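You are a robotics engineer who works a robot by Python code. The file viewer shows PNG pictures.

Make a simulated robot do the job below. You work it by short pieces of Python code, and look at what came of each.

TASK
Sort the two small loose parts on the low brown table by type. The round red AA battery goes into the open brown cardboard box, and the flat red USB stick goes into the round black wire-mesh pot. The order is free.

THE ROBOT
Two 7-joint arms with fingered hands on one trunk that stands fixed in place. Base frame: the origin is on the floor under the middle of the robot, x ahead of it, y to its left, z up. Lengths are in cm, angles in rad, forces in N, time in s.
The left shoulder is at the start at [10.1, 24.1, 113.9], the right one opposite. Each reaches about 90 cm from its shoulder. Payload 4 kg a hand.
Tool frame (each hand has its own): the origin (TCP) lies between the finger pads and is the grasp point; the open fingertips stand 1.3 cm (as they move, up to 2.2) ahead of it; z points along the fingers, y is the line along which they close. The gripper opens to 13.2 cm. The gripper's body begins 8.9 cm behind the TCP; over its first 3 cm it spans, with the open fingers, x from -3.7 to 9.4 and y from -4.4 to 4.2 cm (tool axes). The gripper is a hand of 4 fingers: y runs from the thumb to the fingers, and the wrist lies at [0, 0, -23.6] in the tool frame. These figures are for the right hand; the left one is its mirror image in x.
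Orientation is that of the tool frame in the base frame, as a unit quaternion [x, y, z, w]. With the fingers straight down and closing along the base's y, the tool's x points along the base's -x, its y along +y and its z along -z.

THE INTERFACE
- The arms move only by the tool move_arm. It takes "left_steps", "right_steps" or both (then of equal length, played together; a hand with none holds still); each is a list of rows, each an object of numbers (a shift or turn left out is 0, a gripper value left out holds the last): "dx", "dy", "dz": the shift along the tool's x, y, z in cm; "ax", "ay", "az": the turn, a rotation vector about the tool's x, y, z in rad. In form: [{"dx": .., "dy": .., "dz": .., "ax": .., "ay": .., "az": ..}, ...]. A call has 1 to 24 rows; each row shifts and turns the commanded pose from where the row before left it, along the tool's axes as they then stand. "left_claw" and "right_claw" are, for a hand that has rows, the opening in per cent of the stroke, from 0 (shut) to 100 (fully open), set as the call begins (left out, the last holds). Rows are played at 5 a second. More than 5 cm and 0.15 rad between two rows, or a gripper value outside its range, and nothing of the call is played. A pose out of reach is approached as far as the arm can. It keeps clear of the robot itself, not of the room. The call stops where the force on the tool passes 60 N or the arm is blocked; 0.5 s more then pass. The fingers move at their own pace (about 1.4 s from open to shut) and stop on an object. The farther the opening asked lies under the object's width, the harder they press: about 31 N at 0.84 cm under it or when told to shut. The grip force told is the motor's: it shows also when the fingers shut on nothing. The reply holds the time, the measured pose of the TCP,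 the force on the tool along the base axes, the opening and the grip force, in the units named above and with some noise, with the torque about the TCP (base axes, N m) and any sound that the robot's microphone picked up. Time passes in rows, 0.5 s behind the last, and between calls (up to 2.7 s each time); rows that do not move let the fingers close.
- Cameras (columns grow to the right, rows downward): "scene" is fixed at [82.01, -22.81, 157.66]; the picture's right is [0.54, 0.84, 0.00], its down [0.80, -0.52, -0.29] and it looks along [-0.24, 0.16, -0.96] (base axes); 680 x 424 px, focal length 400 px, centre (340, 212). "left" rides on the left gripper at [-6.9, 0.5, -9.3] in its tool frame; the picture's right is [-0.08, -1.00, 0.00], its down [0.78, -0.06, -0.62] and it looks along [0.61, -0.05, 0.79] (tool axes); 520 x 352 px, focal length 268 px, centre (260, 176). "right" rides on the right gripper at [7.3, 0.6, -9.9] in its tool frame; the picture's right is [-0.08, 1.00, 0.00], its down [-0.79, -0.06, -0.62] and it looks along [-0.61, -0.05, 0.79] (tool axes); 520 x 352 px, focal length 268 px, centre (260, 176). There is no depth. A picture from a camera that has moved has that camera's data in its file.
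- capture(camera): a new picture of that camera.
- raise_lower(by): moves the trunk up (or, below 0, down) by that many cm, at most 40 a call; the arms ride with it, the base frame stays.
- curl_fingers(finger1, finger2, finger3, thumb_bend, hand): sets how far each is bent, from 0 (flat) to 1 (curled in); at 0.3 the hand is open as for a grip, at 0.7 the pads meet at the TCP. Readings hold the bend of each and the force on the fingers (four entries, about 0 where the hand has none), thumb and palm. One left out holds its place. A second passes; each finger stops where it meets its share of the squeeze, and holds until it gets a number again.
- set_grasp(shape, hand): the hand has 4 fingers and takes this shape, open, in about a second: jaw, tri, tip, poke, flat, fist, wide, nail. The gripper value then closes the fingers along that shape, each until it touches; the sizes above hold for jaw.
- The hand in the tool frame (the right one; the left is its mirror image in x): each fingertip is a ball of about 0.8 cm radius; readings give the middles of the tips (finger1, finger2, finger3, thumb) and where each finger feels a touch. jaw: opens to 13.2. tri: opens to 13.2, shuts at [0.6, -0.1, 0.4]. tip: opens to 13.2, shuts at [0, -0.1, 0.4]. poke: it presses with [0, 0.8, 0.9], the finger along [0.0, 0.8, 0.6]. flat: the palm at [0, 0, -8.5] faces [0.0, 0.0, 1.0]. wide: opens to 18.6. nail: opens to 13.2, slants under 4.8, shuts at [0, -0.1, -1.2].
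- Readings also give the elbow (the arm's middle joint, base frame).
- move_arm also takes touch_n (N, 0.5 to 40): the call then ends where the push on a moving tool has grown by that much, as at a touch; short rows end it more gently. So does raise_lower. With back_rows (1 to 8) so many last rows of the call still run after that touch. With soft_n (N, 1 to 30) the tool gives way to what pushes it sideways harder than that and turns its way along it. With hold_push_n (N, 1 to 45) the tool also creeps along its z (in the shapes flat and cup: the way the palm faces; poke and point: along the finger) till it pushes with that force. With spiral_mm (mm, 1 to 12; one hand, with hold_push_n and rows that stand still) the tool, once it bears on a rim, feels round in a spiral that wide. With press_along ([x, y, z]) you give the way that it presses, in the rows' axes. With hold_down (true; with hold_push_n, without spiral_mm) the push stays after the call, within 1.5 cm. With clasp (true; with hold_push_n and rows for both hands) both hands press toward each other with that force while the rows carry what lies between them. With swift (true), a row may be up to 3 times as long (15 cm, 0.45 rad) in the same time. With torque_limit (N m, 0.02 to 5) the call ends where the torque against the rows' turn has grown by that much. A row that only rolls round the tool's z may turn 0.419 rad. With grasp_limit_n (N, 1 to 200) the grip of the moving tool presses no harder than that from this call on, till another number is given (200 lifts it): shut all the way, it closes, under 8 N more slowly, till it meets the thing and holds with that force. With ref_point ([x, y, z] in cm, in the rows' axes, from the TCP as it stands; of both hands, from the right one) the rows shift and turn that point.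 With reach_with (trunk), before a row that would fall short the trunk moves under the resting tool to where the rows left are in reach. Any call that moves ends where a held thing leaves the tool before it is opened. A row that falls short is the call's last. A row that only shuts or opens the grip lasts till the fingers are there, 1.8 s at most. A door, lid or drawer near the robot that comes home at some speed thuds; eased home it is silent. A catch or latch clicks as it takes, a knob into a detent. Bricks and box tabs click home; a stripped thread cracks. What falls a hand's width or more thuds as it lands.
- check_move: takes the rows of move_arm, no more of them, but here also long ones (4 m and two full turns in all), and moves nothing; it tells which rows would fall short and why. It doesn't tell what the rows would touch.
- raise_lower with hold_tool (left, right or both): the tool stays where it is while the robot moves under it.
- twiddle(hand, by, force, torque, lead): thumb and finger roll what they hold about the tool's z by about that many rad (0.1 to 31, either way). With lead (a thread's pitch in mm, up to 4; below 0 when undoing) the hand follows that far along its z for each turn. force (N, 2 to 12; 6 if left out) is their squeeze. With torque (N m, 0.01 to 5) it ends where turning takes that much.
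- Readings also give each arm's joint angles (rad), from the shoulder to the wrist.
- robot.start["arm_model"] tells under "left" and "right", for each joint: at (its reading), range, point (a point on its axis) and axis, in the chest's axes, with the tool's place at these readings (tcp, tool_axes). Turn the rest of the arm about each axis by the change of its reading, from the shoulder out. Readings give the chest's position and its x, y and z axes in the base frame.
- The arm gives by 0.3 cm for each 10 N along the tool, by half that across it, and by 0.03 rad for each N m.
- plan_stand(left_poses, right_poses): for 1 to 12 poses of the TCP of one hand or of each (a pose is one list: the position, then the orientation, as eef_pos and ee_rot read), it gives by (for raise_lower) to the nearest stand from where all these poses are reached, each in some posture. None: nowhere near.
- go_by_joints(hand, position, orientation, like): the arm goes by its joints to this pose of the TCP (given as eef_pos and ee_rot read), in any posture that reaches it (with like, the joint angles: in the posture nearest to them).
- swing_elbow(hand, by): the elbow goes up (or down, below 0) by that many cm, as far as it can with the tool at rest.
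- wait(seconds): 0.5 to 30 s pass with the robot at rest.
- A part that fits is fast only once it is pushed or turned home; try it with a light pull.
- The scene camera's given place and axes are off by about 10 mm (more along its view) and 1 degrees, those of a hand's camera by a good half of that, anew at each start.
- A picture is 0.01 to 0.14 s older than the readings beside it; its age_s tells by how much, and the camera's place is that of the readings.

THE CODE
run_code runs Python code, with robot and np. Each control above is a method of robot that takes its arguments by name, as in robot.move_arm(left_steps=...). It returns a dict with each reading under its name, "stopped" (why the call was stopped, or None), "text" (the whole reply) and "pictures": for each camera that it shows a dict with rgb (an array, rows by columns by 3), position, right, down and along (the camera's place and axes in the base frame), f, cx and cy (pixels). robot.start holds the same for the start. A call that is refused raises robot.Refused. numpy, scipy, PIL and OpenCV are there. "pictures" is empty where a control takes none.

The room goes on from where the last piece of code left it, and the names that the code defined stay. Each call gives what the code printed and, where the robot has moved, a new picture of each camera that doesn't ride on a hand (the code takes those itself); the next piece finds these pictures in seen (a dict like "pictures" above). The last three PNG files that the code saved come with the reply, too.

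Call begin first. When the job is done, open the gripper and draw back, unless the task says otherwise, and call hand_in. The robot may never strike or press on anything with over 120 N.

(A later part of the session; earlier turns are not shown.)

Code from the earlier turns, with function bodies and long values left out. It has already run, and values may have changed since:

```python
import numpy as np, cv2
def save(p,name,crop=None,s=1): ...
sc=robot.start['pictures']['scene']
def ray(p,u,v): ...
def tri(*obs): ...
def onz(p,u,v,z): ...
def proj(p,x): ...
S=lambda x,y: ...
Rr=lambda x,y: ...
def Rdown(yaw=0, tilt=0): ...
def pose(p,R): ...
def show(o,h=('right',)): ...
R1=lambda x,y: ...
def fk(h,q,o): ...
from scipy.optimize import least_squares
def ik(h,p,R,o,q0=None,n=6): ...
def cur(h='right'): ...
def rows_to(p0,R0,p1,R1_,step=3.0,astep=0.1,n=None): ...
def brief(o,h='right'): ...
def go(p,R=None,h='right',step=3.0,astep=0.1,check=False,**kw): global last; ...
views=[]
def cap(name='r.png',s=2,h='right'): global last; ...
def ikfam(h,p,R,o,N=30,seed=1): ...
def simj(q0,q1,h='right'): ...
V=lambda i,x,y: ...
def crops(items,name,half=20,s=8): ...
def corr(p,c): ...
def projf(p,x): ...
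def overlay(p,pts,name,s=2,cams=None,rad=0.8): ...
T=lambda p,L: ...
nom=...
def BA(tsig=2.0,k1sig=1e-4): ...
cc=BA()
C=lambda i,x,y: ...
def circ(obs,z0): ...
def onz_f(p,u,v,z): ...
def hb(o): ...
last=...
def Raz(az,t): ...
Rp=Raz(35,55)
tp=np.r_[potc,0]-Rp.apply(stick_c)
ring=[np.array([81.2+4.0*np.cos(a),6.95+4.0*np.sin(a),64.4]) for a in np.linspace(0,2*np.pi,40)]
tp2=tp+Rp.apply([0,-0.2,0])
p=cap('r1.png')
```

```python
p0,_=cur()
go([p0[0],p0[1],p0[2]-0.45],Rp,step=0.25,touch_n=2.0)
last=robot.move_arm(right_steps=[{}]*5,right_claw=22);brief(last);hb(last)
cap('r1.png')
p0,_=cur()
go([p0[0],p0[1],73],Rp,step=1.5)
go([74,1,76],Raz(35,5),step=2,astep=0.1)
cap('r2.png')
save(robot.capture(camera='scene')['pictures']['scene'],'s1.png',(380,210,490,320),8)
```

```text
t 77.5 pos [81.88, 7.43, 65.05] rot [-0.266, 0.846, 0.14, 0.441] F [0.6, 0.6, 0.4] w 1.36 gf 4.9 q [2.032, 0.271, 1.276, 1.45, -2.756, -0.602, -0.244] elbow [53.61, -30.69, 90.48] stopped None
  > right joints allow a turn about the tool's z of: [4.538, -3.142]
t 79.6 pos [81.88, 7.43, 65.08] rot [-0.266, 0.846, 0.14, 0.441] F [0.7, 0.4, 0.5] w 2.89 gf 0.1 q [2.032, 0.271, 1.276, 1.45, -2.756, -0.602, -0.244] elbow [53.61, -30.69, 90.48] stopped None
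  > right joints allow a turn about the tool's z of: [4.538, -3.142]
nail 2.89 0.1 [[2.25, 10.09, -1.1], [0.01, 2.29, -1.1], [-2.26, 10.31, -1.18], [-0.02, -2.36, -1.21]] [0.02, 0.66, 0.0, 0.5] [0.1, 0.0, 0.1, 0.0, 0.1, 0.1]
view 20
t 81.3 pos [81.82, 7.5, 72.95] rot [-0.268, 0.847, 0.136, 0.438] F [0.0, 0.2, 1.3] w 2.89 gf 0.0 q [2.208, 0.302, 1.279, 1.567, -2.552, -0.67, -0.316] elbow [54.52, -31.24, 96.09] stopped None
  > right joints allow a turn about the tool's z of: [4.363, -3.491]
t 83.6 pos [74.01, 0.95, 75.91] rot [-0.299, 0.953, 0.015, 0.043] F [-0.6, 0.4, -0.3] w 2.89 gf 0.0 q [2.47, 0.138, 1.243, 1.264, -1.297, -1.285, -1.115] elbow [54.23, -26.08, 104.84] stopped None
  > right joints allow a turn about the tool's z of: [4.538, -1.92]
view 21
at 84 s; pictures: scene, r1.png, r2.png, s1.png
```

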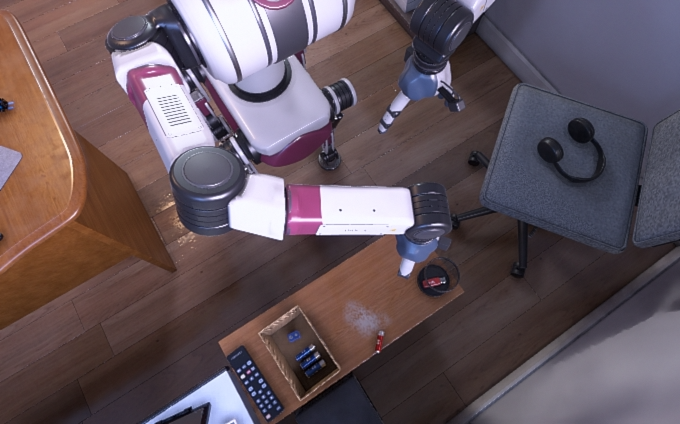

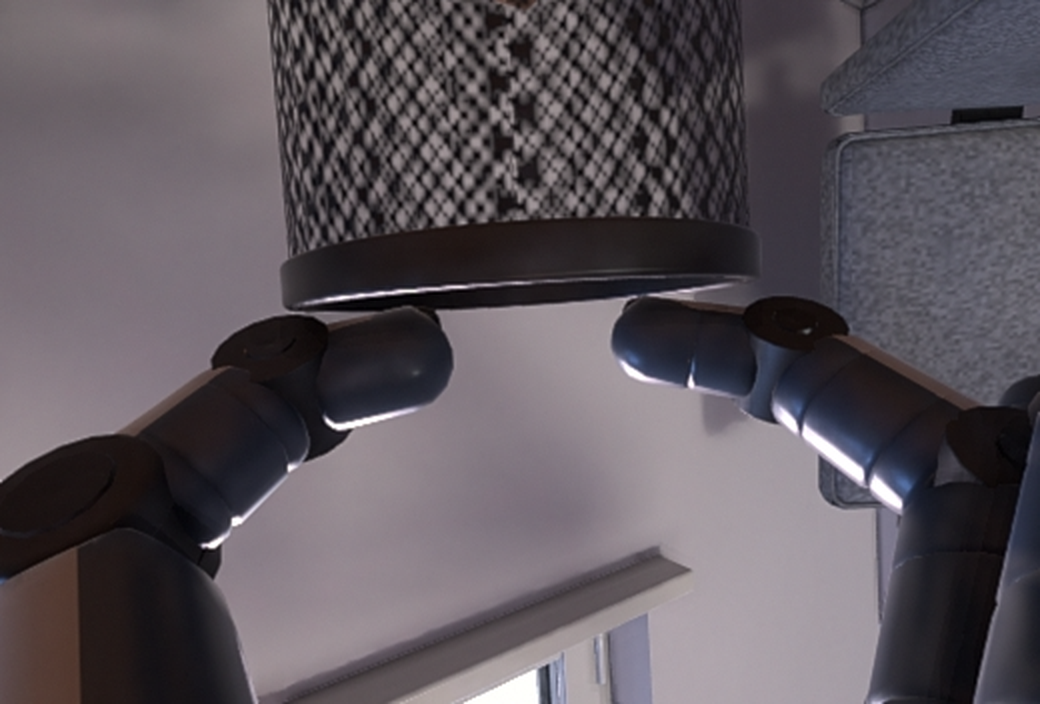

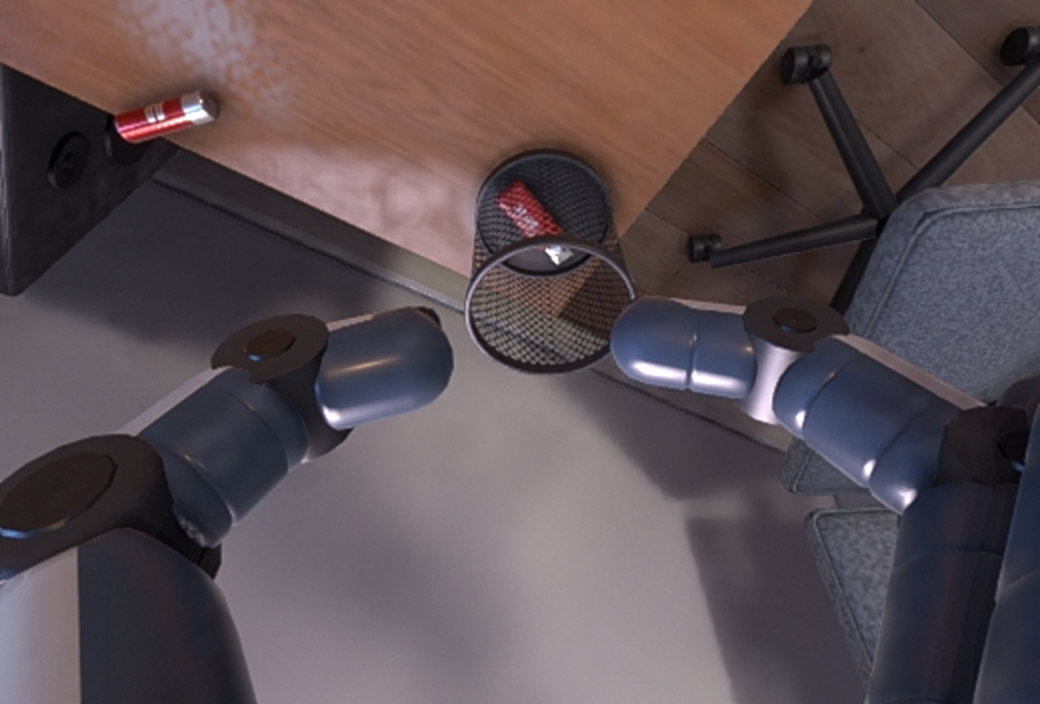

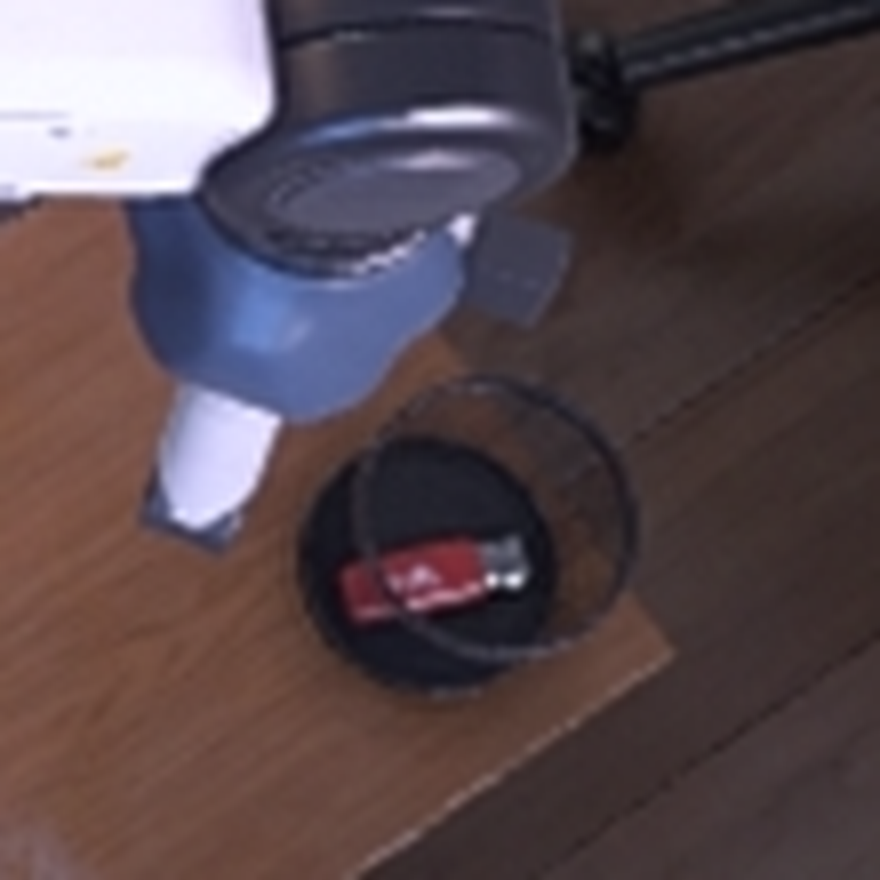

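```python
print('bat',onz(*C(21,118,129),55.6),onz(*C(21,208,105),55.6))
print('bat+',tri(C(4,610,329),C(5,986,113),C(10,396,289),C(12,489,484),C(21,208,105),C(13,483,566)))
print('bat-',tri(C(4,608,392),C(10,305,293),C(12,327,489),C(21,118,129),C(13,296,573)))
def chk(way):
    p0,R0=cur();rows=[]
    for p,R in way:
        rr=rows_to(p0,R0,p,R,step=5,astep=0.2);rows+=rr;p0=np.array(p,float);R0=R
    print(len(rows),robot.check_move(right_steps=rows)['text'])
for t in (12,16,20,25):
    R=Raz(-46.6,t);print(t)
    chk([([80,-8,72],R),([85.7,-12.7,62],R),([85.9,-12.9,54.6],R)])
```

```text
bat [ 88.1  -15.34  55.6 ] [ 84.43 -11.5   55.6 ]
bat+ (array([ 84.25, -11.25,  55.7 ]), [0.03, 0.11, 0.17, 0.08, 0.22, 0.14])
bat- (array([ 87.82, -15.01,  55.75]), [0.12, 0.14, 0.05, 0.26, 0.1])
12
13 right hand would fall short: row 13 (row 13: the arm is stretched; short by 1.2 cm and 0.0 rad; no clear posture reaches the last pose from here; it does with the tool turned by [0.349, -0.367, 0.105] rad about the base axes; with reach_with the robot looks for a place from which the rows are in reach)
right fingertips at the last pose, as now bent (base frame): [[91.6, -4.1, 55.3], [87.5, -11.1, 55.8], [94.8, -7.2, 56.4], [84.1, -14.4, 55.9]]
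16
13 every row is in reach
right fingertips at the last pose, as now bent (base frame): [[91.6, -4.1, 55.2], [87.4, -11.1, 55.8], [94.7, -7.1, 56.6], [84.0, -14.3, 55.9]]
20
13 every row is in reach
right fingertips at the last pose, as now bent (base frame): [[91.5, -4.1, 55.0], [87.4, -11.0, 55.8], [94.6, -7.0, 56.7], [84.0, -14.2, 55.9]]
25
13 every row is in reach
right fingertips at the last pose, as now bent (base frame): [[91.5, -4.1, 54.8], [87.3, -11.0, 55.8], [94.5, -6.9, 56.8], [83.9, -14.2, 55.9]]
at 84 s; pictures: scene
```

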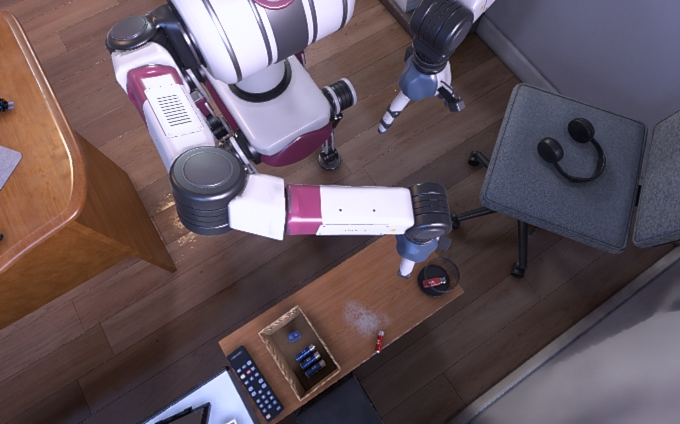

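```python
Rb=Raz(-46.6,20)
go([79,-7,73],Rb,step=2.5,astep=0.12)
go([84.5,-11.5,61],Rb,step=1.5)
cap('r1.png');hb(last)
```

```text
t 86.7 pos [78.93, -6.92, 73.21] rot [0.39, 0.904, -0.07, 0.16] F [0.2, -0.1, -1.1] w 2.89 gf 0.0 q [2.517, 0.07, 0.991, 1.215, -1.44, -1.272, 0.328] elbow [54.27, -23.81, 105.92] stopped None
  > right joints allow a turn about the tool's z of: [2.618, -3.316]
t 89.3 pos [84.57, -11.56, 60.85] rot [0.388, 0.905, -0.07, 0.161] F [0.1, 0.3, 1.1] w 2.89 gf 0.1 q [2.225, 0.014, 0.939, 0.813, -1.506, -1.126, 0.106] elbow [54.97, -22.28, 95.59] stopped None
  > right joints allow a turn about the tool's z of: [2.793, -2.967]
view 22
nail 2.89 0.1 [[2.25, 10.09, -1.1], [0.01, 2.29, -1.1], [-2.26, 10.31, -1.18], [-0.02, -2.36, -1.21]] [0.02, 0.66, 0.0, 0.5] [0.0, 0.0, 0.1, 0.0, 0.0, 0.0]
at 89 s; pictures: scene, r1.png
```

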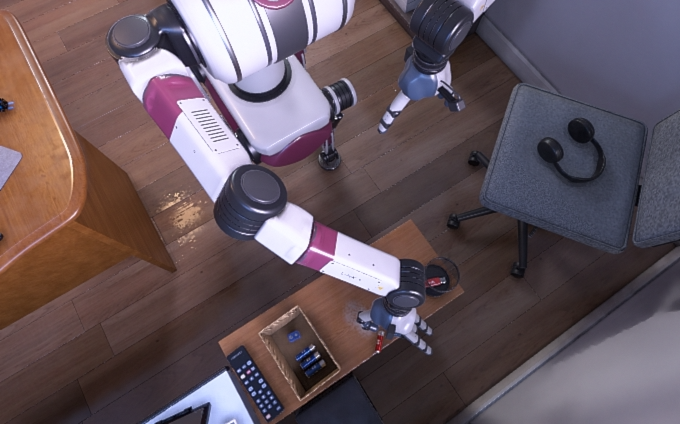

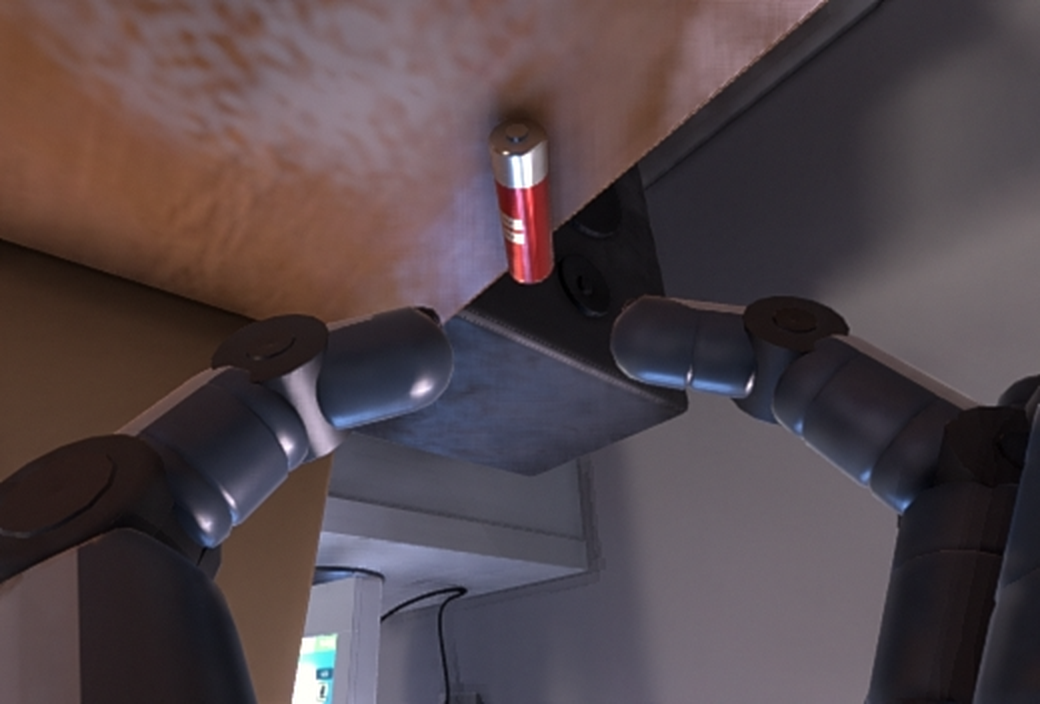

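```python
a=onz(*C(22,517,136),55.6);b=onz(*C(22,531,266),55.6);print(a,b,np.linalg.norm(a-b))
for q in [(460,310),(620,178),(800,22)]: print(onz(*C(22,*q),54.88))
ub=(b-a)/np.linalg.norm(b-a);print(np.degrees(np.arctan2(ub[1],ub[0])))
# ball centres at tool z=-1.15 should be 2.0 cm from the + end
g=a+ub*2.05
tb=g-Rb.apply([0,-0.05,-1.0]);print(g,tb)
go([tb[0],tb[1],57.4],Rb,step=0.8,touch_n=2.5)
cap('r1.png')
```

```text
[ 84.27 -11.27  55.6 ] [ 87.69 -14.74  55.6 ] 4.872094005661222
[ 87.74 -18.94  54.88]
[ 87.81 -10.9   54.88]
[87.69 -5.52 54.88]
-45.41578210279378
[ 85.70901164 -12.73004982  55.6       ] [ 85.98033815 -12.94419862  54.66030738]
t 91.4 pos [86.15, -12.84, 57.55] rot [0.389, 0.905, -0.065, 0.16] F [-0.1, 0.3, -0.1] w 2.89 gf 0.0 q [2.121, -0.03, 0.932, 0.618, -1.484, -1.08, -0.007] elbow [54.57, -20.73, 92.28] stopped None
  > right joints allow a turn about the tool's z of: [2.967, -2.967]
view 23
at 91 s; pictures: scene, r1.png
```

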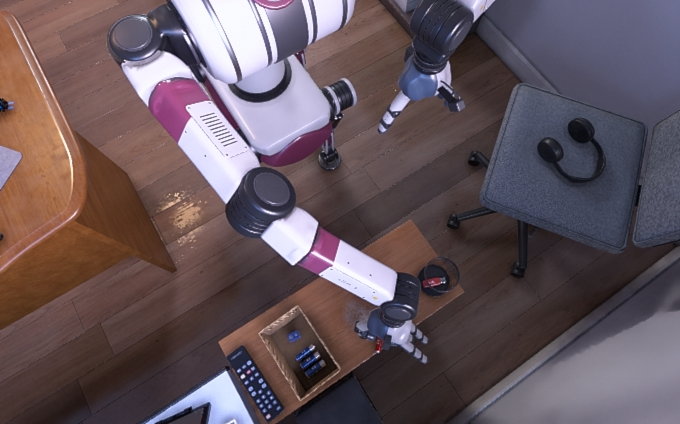

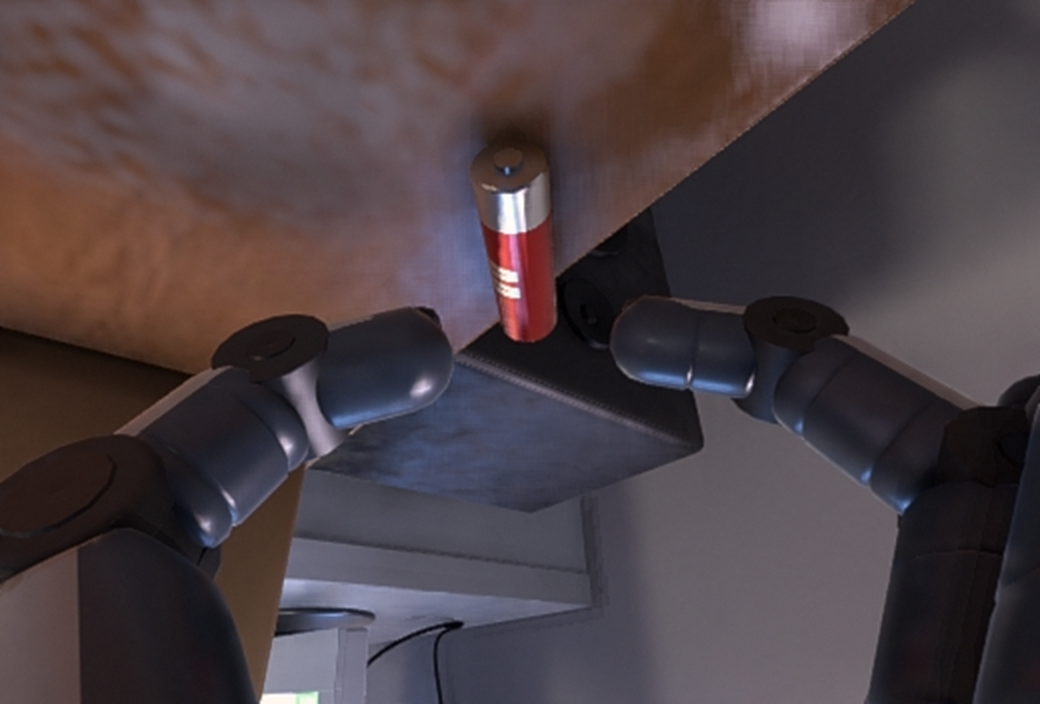

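```python
a=onz(*C(23,510,166),55.6);b=onz(*C(23,529,320),55.6);print(a,b,np.linalg.norm(a-b))
cn=corr(nom,cc);p0,R0=cur()
def tool_on(u,v,z):
    o,d=ray(cn,u/2,v/2);O=p0+R0.apply(o);D=R0.apply(d);return o+d*(z-O[2])/D[2]
at,bt=tool_on(510,166,55.6),tool_on(529,320,55.6);print(at.round(2),bt.round(2))
gt=at+(bt-at)/np.linalg.norm(bt-at)*2.05
dl=R0.apply(gt-np.array([0,-0.05,-1.0]));print(dl)
go(p0+np.array([dl[0],dl[1],55.5-p0[2]]),Rb,step=0.5,touch_n=2.0);hb(last)
cap('r1.png')
```

```text
[ 84.37 -11.4   55.6 ] [ 87.85 -14.95  55.6 ] 4.971207096872944
[ 2.72 -0.22  1.09] [-2.   -0.14  2.8 ]
[ 0.05558987 -0.22403716 -2.89001876]
t 92.9 pos [86.09, -13.0, 55.39] rot [0.388, 0.905, -0.071, 0.16] F [0.8, -0.3, 0.0] w 2.89 gf 0.1 q [2.054, -0.075, 0.925, 0.492, -1.47, -1.068, -0.066] elbow [53.85, -19.09, 90.23] stopped None
  > right joints allow a turn about the tool's z of: [2.967, -2.793]
nail 2.89 0.1 [[2.25, 10.09, -1.1], [0.01, 2.29, -1.1], [-2.26, 10.31, -1.18], [-0.02, -2.36, -1.21]] [0.02, 0.66, 0.0, 0.5] [0.0, 0.1, 0.0, 0.0, 0.0, 0.0]
view 24
at 93 s; pictures: scene, r1.png
```

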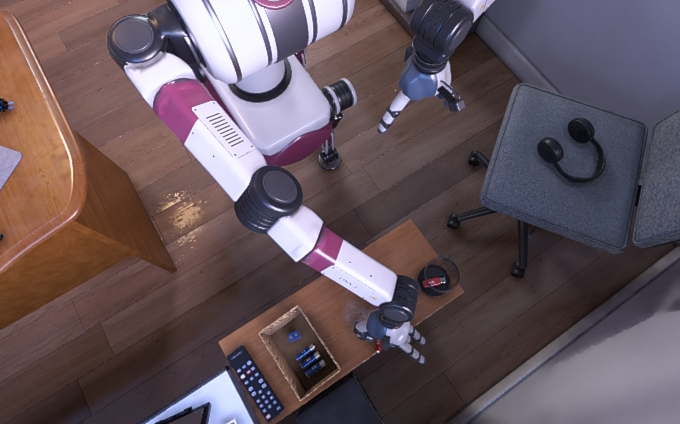

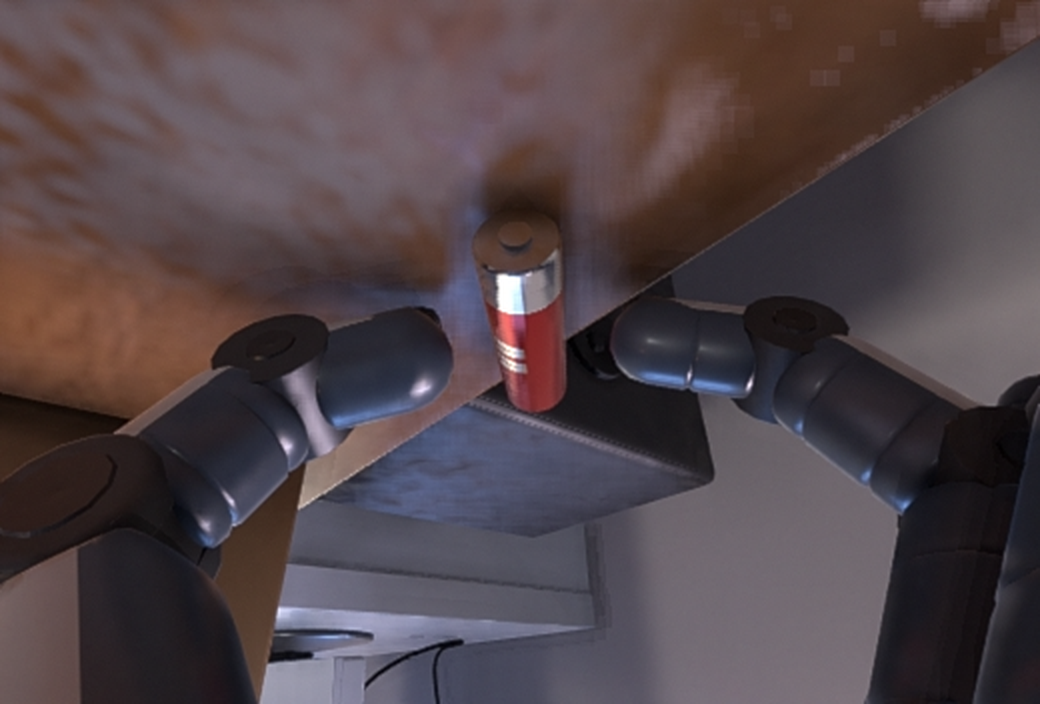

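```python
dn=[float(x) for x in cur()[1].inv().apply([0,0,-1])]
last=robot.move_arm(right_steps=[{}]*8,hold_push_n=2.5,press_along=dn);brief(last);hb(last)
cap('r1.png')
```

```text
t 94.8 pos [85.94, -13.11, 54.85] rot [0.388, 0.905, -0.071, 0.16] F [0.6, 0.1, 3.0] w 2.99 gf 0.1 q [2.033, -0.091, 0.925, 0.449, -1.464, -1.065, -0.087] elbow [53.48, -18.43, 89.37] stopped None
  > right joints allow a turn about the tool's z of: [3.142, -2.793]
nail 2.99 0.1 [[2.25, 10.09, -1.1], [0.01, 2.29, -1.1], [-2.26, 10.31, -1.18], [-0.02, -2.37, -1.3]] [0.02, 0.66, 0.0, 0.5] [0.0, 1.2, 0.1, 0.1, 1.7, 0.0]
view 25
at 95 s; pictures: scene, r1.png
```

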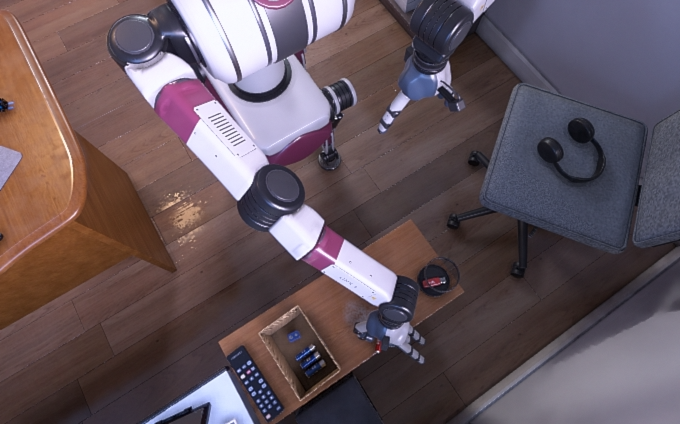

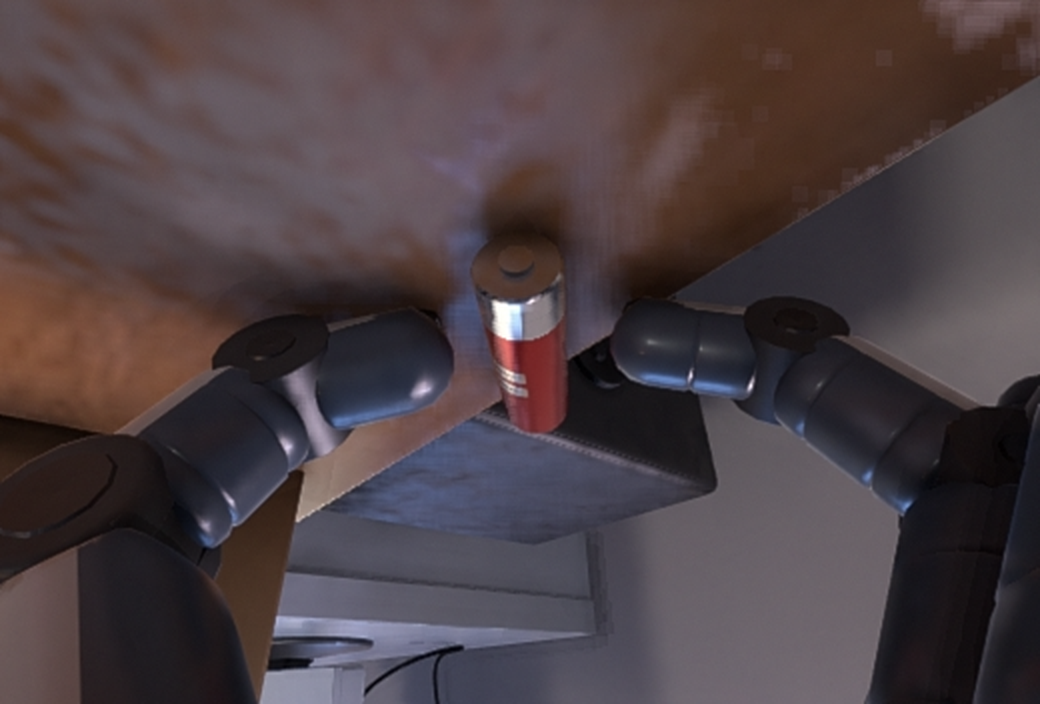

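```python
last=robot.move_arm(right_steps=[{}]*10,right_claw=0,grasp_limit_n=6,hold_push_n=2.5,press_along=dn);brief(last);hb(last)
cap('r1.png')
```

```text
t 97.2 pos [85.91, -13.11, 54.8] rot [0.388, 0.905, -0.071, 0.16] F [-0.1, -0.7, 2.4] w 0.97 gf 5.6 q [2.035, -0.089, 0.925, 0.452, -1.464, -1.063, -0.086] elbow [53.48, -18.43, 89.37] stopped None
  > right joints allow a turn about the tool's z of: [3.142, -2.793]
nail 0.97 5.6 [[2.31, 8.6, -0.03], [-0.01, 1.13, -1.08], [-2.3, 8.03, 0.29], [0.08, -1.7, -1.31]] [0.16, 0.73, 0.24, 0.55] [0.0, 5.0, 0.1, 0.0, 7.0, 0.0]
view 26
at 97 s; pictures: scene, r1.png
```

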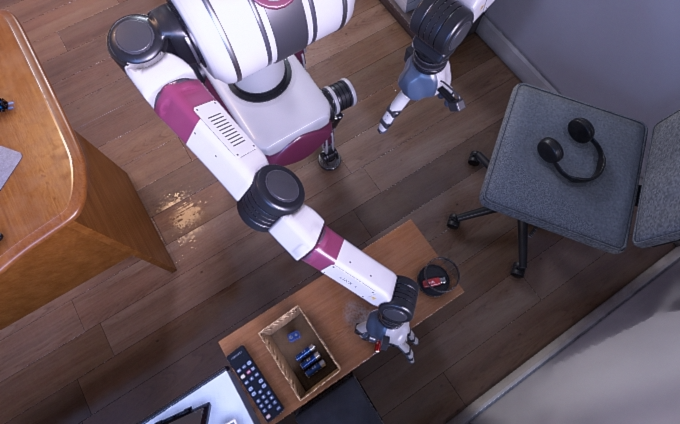

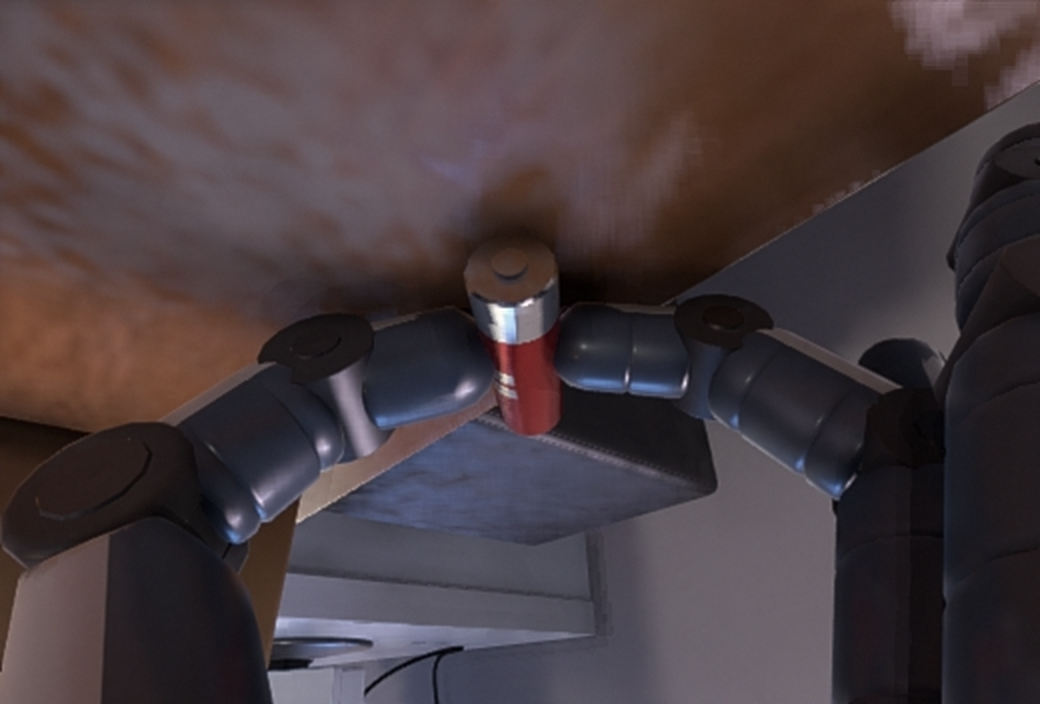

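```python
p0,_=cur()
go(p0+np.array([-0.3,0,1.1]),Rb,step=0.4);hb(last)
cap('r1.png')
```

```text
t 98.3 pos [85.77, -13.18, 55.79] rot [0.392, 0.904, -0.07, 0.156] F [-0.6, 0.4, 0.8] w 0.97 gf 3.1 q [2.08, -0.056, 0.916, 0.548, -1.463, -1.072, -0.033] elbow [53.92, -19.85, 90.95] stopped None
  > right joints allow a turn about the tool's z of: [2.967, -2.967]
nail 0.97 3.1 [[2.36, 8.95, -0.24], [-0.01, 1.13, -1.08], [-2.33, 8.77, -0.12], [0.08, -1.7, -1.31]] [0.12, 0.73, 0.17, 0.55] [0.0, 3.1, 0.1, 0.1, 3.0, 0.0]
view 27
at 98 s; pictures: scene, r1.png
```

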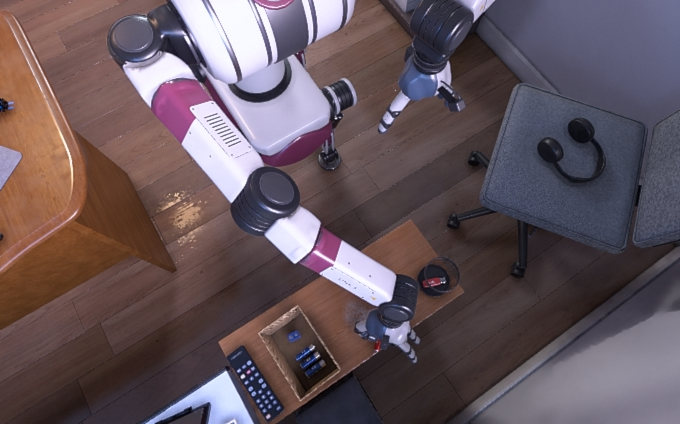

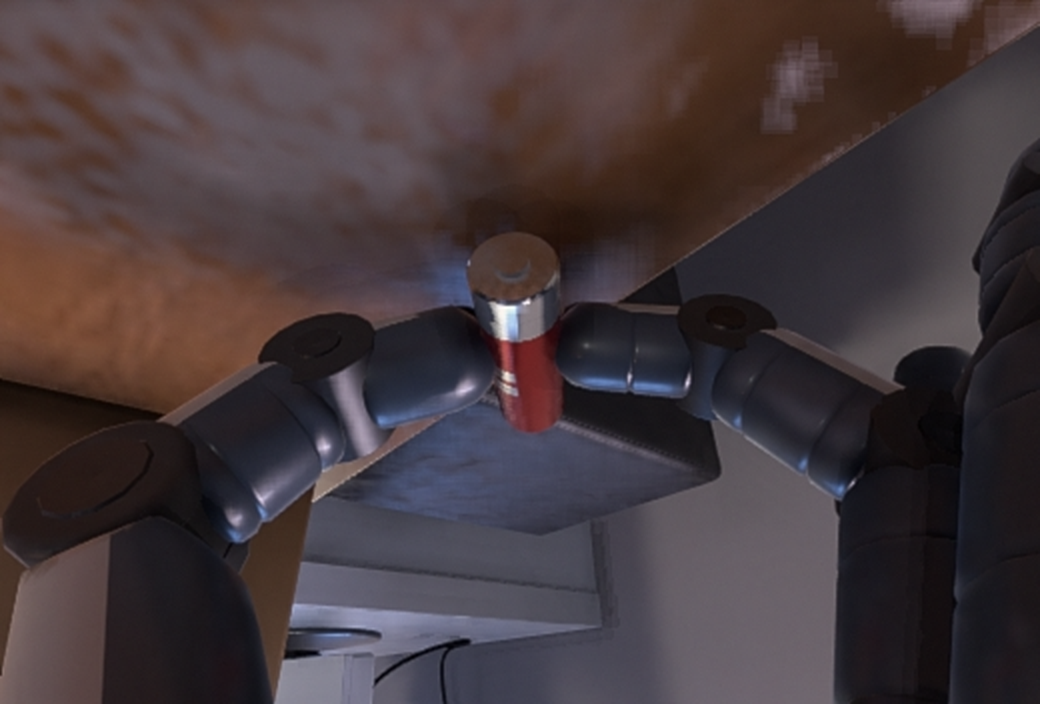

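```python
go([84.6,-13.1,57.4],Rb,step=0.6)
go([76,-13,57.8],Rb,step=1.2);hb(last)
last=robot.wait(seconds=1.0);hb(last)
cap('r1.png')
save(robot.capture(camera='scene')['pictures']['scene'],'s1.png',(245,295,355,410),8)
```

```text
t 99.6 pos [84.61, -12.97, 57.43] rot [0.388, 0.905, -0.066, 0.16] F [-0.7, -0.3, -0.5] w 0.92 gf 3.1 q [2.171, 0.016, 0.887, 0.771, -1.487, -1.052, 0.091] elbow [54.8, -22.21, 93.62] stopped None
  > right joints allow a turn about the tool's z of: [2.793, -2.967]
t 101.7 pos [75.98, -13.07, 57.81] rot [0.392, 0.903, -0.07, 0.16] F [-0.6, 0.6, 0.2] w 0.92 gf 2.6 q [2.337, 0.145, 0.805, 1.332, -1.634, -1.018, 0.508] elbow [55.01, -27.0, 99.28] stopped None
  > right joints allow a turn about the tool's z of: [2.443, -3.491]
nail 0.92 2.6 [[2.39, 9.25, -0.28], [0.0, 1.2, -1.13], [-2.31, 9.12, -0.34], [0.08, -1.7, -1.31]] [0.11, 0.73, 0.14, 0.55] [0.0, 2.6, 0.0, 0.0, 2.5, 0.1]
nail 0.92 2.9 [[2.39, 9.25, -0.28], [0.0, 1.2, -1.13], [-2.31, 9.12, -0.34], [0.08, -1.7, -1.31]] [0.11, 0.73, 0.14, 0.55] [0.0, 2.5, 0.0, 0.0, 2.5, 0.0]
view 28
at 103 s; pictures: scene, r1.png, s1.png
```

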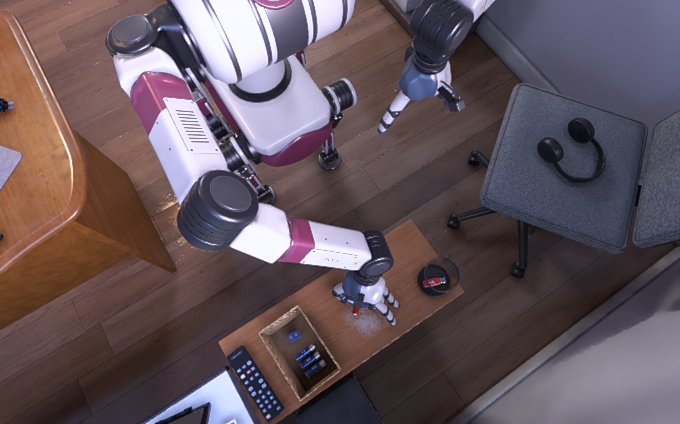

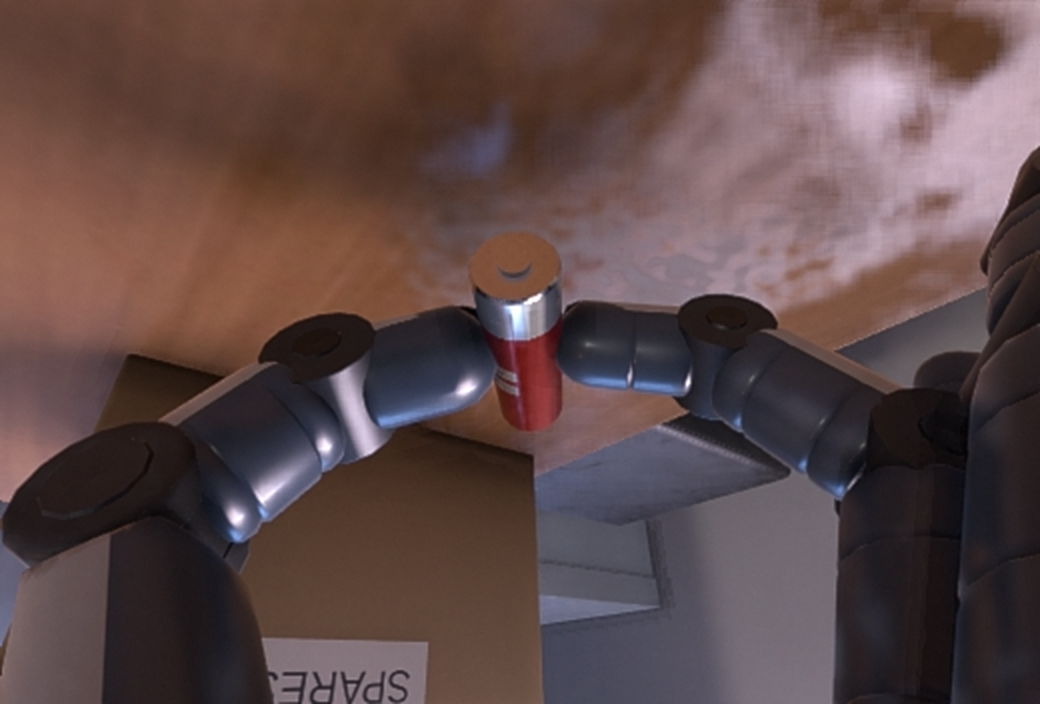

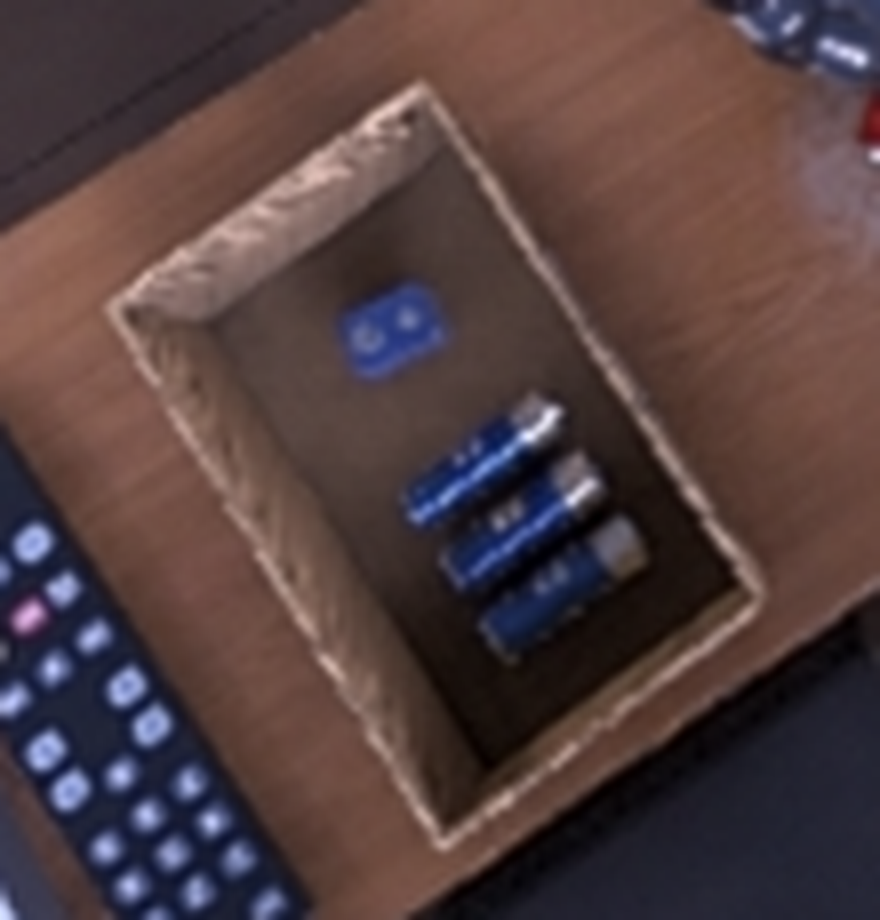

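```python
B=lambda x,y:(245+x/8,295+y/8)
S4=lambda x,y:(200+x/4,200+y/4)
K=[([70.04,-24.76,69.75],B(422,85)),([70.2,-34.58,69.75],B(110,305)),([86.0,-33.95,69.75],B(441,848)),([85.61,-24.1,69.75],B(764,598)),
([64.8,-45.7,54.9],S4(75,570)),(list(onz(*C(1,866,112),54.9)),S4(842,78)),([84.25,-11.25,55.6],S4(726,526)),([87.8,-14.95,55.6],S4(710,610)),([81.3,6.85,64.5],(380+497/8,210+518/8)),([81.3,6.85,55.0],(380+426/8,210+566/8)),([69.58,-18.25,55.8],S4(499,383))]
def f(c):
    q=corr(sc,np.r_[c,0]);return np.r_[np.concatenate([(projf(q,x)-np.array(u))/0.5 for x,u in K]),c[:3]/[1,1,2],c[3:6]/0.02]
s=least_squares(f,np.zeros(6),loss='soft_l1');print(s.x.round(3),(s.fun[:-6]*0.5).round(1))
scc=corr(sc,np.r_[s.x,0])
print('9V top',[onz(scc,*B(*a),60.0)[:2] for a in [(335,320),(420,280),(452,338),(368,380)]])
for n,A in [('AA1',[(410,510),(555,408)]),('AA2',[(448,575),(598,470)]),('AA3',[(492,642),(638,538)])]: print(n,[onz(scc,*B(*a),55.9)[:2] for a in A])
print('floor',[onz(scc,*B(*a),55.2)[:2] for a in [(215,325),(450,150),(485,770)]])
# hand outline from side view at the pot (view 18)
tpv,tRv=views[18]['tp'],views[18]['tR']
def toolpt(u,v,x=0):
    o,d=ray(scc,380+u/8,210+v/8);o=tRv.inv().apply(o-tpv);d=tRv.inv().apply(d);return (o+d*(x-o[0])/d[0]).round(1)
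for n,a,x in [('thumb mcp outer',(395,660),0),('thumb prox',(320,600),0),('thumb base',(285,515),0),('thenar',(190,470),0),('thumb dip',(505,635),0),('idle tip',(735,225),-2.3),('idle pip',(590,198),-2.3),('idle knuckle',(470,205),-2.3),('palm back',(330,150),-1),('stick',(530,490),0)]: print(n,toolpt(*a,x))
for n,a,x in [('thumb mcp',(4,520),0.6),('thumb dip',(258,360),0.6),('finger dip',(777,322),0.6)]:
    o,d=ray(cn,a[0]/2,a[1]/2);print(n,(o+d*(x-o[0])/d[0]).round(1))
```

```text
[0.374 0.222 0.623 0.039 0.005 0.002] [ 0.5  0.5 -0.4 -0.1  0.  -0.1  0.2  0.2  0.1 -0.3  0.1 -0.4  0.  -0.2
 -0.1  0.6 -0.2 -0.5 -0.4  0.2  0.2  0.1]
9V top [array([ 72.86, -30.61]), array([ 73.25, -27.97]), array([ 75.13, -28.03]), array([ 74.8 , -30.65])]
AA1 [array([ 78.32, -31.83]), array([ 78.23, -26.71])]
AA2 [array([ 80.47, -31.82]), array([ 80.41, -26.57])]
AA3 [array([ 82.74, -31.69]), array([ 82.66, -26.58])]
floor [array([ 70.53, -34.14]), array([ 70.  , -25.47]), array([ 85.58, -33.73])]
thumb mcp outer [ 0.  -6.5 -3.7]
thumb prox [-0.  -6.1 -6.9]
thumb base [ 0.  -4.6 -9. ]
thenar [  0.   -4.9 -12.5]
thumb dip [ 0.  -4.3 -0.1]
idle tip [-2.3  9.1  1.3]
idle pip [-2.3  7.1 -4.4]
idle knuckle [-2.3  4.8 -8.4]
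palm back [ -1.    4.4 -12.5]
stick [ 0.  -0.3 -0.9]
thumb mcp [ 0.6 -7.  -4.9]
thumb dip [ 0.6 -4.8 -1.7]
finger dip [ 0.6  4.2 -1.5]
at 103 s; pictures: none, as the robot has not moved
```

```python
Rv=Raz(-46.6,0)
go([76,-10,58],Rv,step=1.0,astep=0.06);hb(last)
go([76,-10,54.9],Rv,step=0.3,touch_n=3.0);hb(last)
cap('r1.png')
```

```text
t 104.3 pos [76.02, -9.78, 57.89] rot [0.394, 0.919, 0.005, -0.001] F [-0.4, 0.5, 0.0] w 0.89 gf 2.9 q [2.232, 0.209, 1.004, 1.108, -1.297, -1.058, 0.068] elbow [54.58, -29.08, 96.06] stopped None
  > right joints allow a turn about the tool's z of: [3.491, -2.967]
nail 0.89 2.9 [[2.39, 9.25, -0.28], [0.05, 1.07, -1.13], [-2.31, 9.12, -0.34], [-0.08, -1.69, -1.15]] [0.11, 0.73, 0.14, 0.55] [0.0, 2.4, 0.1, 0.0, 2.5, 0.1]
t 107.0 pos [75.95, -10.03, 55.31] rot [0.393, 0.919, 0.001, 0.005] F [-0.5, 0.0, 1.4] w 0.9 gf 4.6 q [2.19, 0.187, 0.976, 1.063, -1.304, -1.019, 0.058] elbow [54.93, -27.89, 94.66] stopped stopped in row 10 (right hand): the force on the tool changed by as much as was asked; the commanded pose now lies on the row's line, as far along as the tool got
  > right joints allow a turn about the tool's z of: [3.491, -2.967]
  > stopped in row 10 (right hand): the force on the tool changed by as much as was asked; the commanded pose now lies on the row's line, as far along as the tool got
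nail 0.9 4.6 [[2.29, 9.32, -0.41], [0.05, 1.07, -1.13], [-2.31, 8.81, -0.21], [-0.02, -1.58, -1.37]] [0.11, 0.73, 0.16, 0.56] [0.1, 4.0, 1.9, 0.0, 3.9, 0.0]
view 29
at 107 s; pictures: scene, r1.png
```

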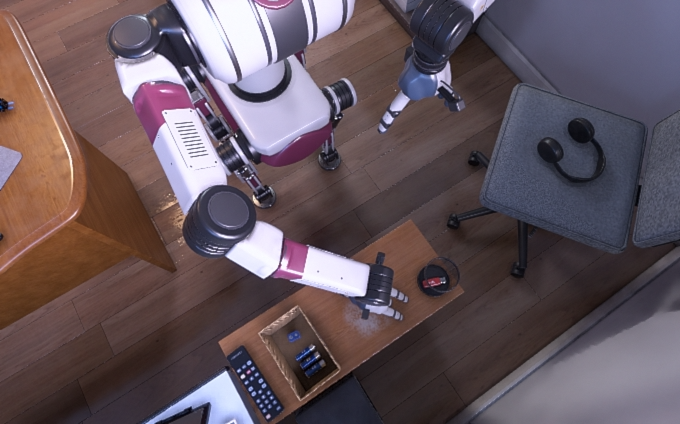

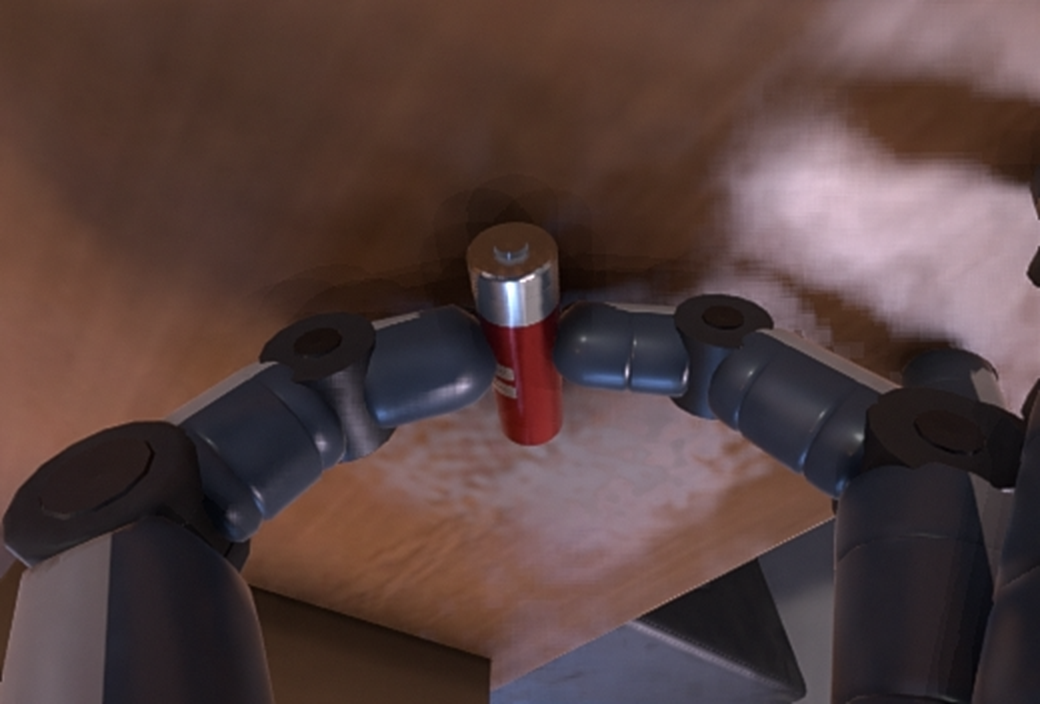

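```python
last=robot.move_arm(right_steps=[{}]*6,right_claw=13);brief(last);hb(last)
last=robot.wait(seconds=1.0)
cap('r1.png')
last=robot.move_arm(right_steps=[{}]*6,right_claw=22);hb(last)
last=robot.wait(seconds=1.5)
cap('r2.png')
```

```text
t 109.3 pos [75.94, -10.05, 55.28] rot [0.393, 0.919, 0.001, 0.005] F [1.1, -0.1, 2.3] w 1.57 gf 0.1 q [2.19, 0.187, 0.974, 1.065, -1.304, -1.019, 0.059] elbow [54.67, -28.13, 94.68] stopped None
  > right joints allow a turn about the tool's z of: [3.491, -2.967]
nail 1.57 0.1 [[2.28, 9.14, -0.4], [0.0, 1.45, -1.05], [-2.31, 8.93, -0.19], [-0.05, -1.87, -1.29]] [0.12, 0.71, 0.16, 0.54] [0.1, 0.0, 1.7, 0.0, 0.0, 0.0]
view 30
nail 3.01 0.0 [[2.37, 10.24, -1.24], [0.03, 2.28, -1.09], [-2.29, 9.94, -0.87], [-0.02, -2.47, -1.31]] [0.01, 0.66, 0.03, 0.5] [0.0, 0.0, 0.1, 0.0, 0.1, 0.0]
view 31
at 114 s; pictures: scene, r1.png, r2.png
```

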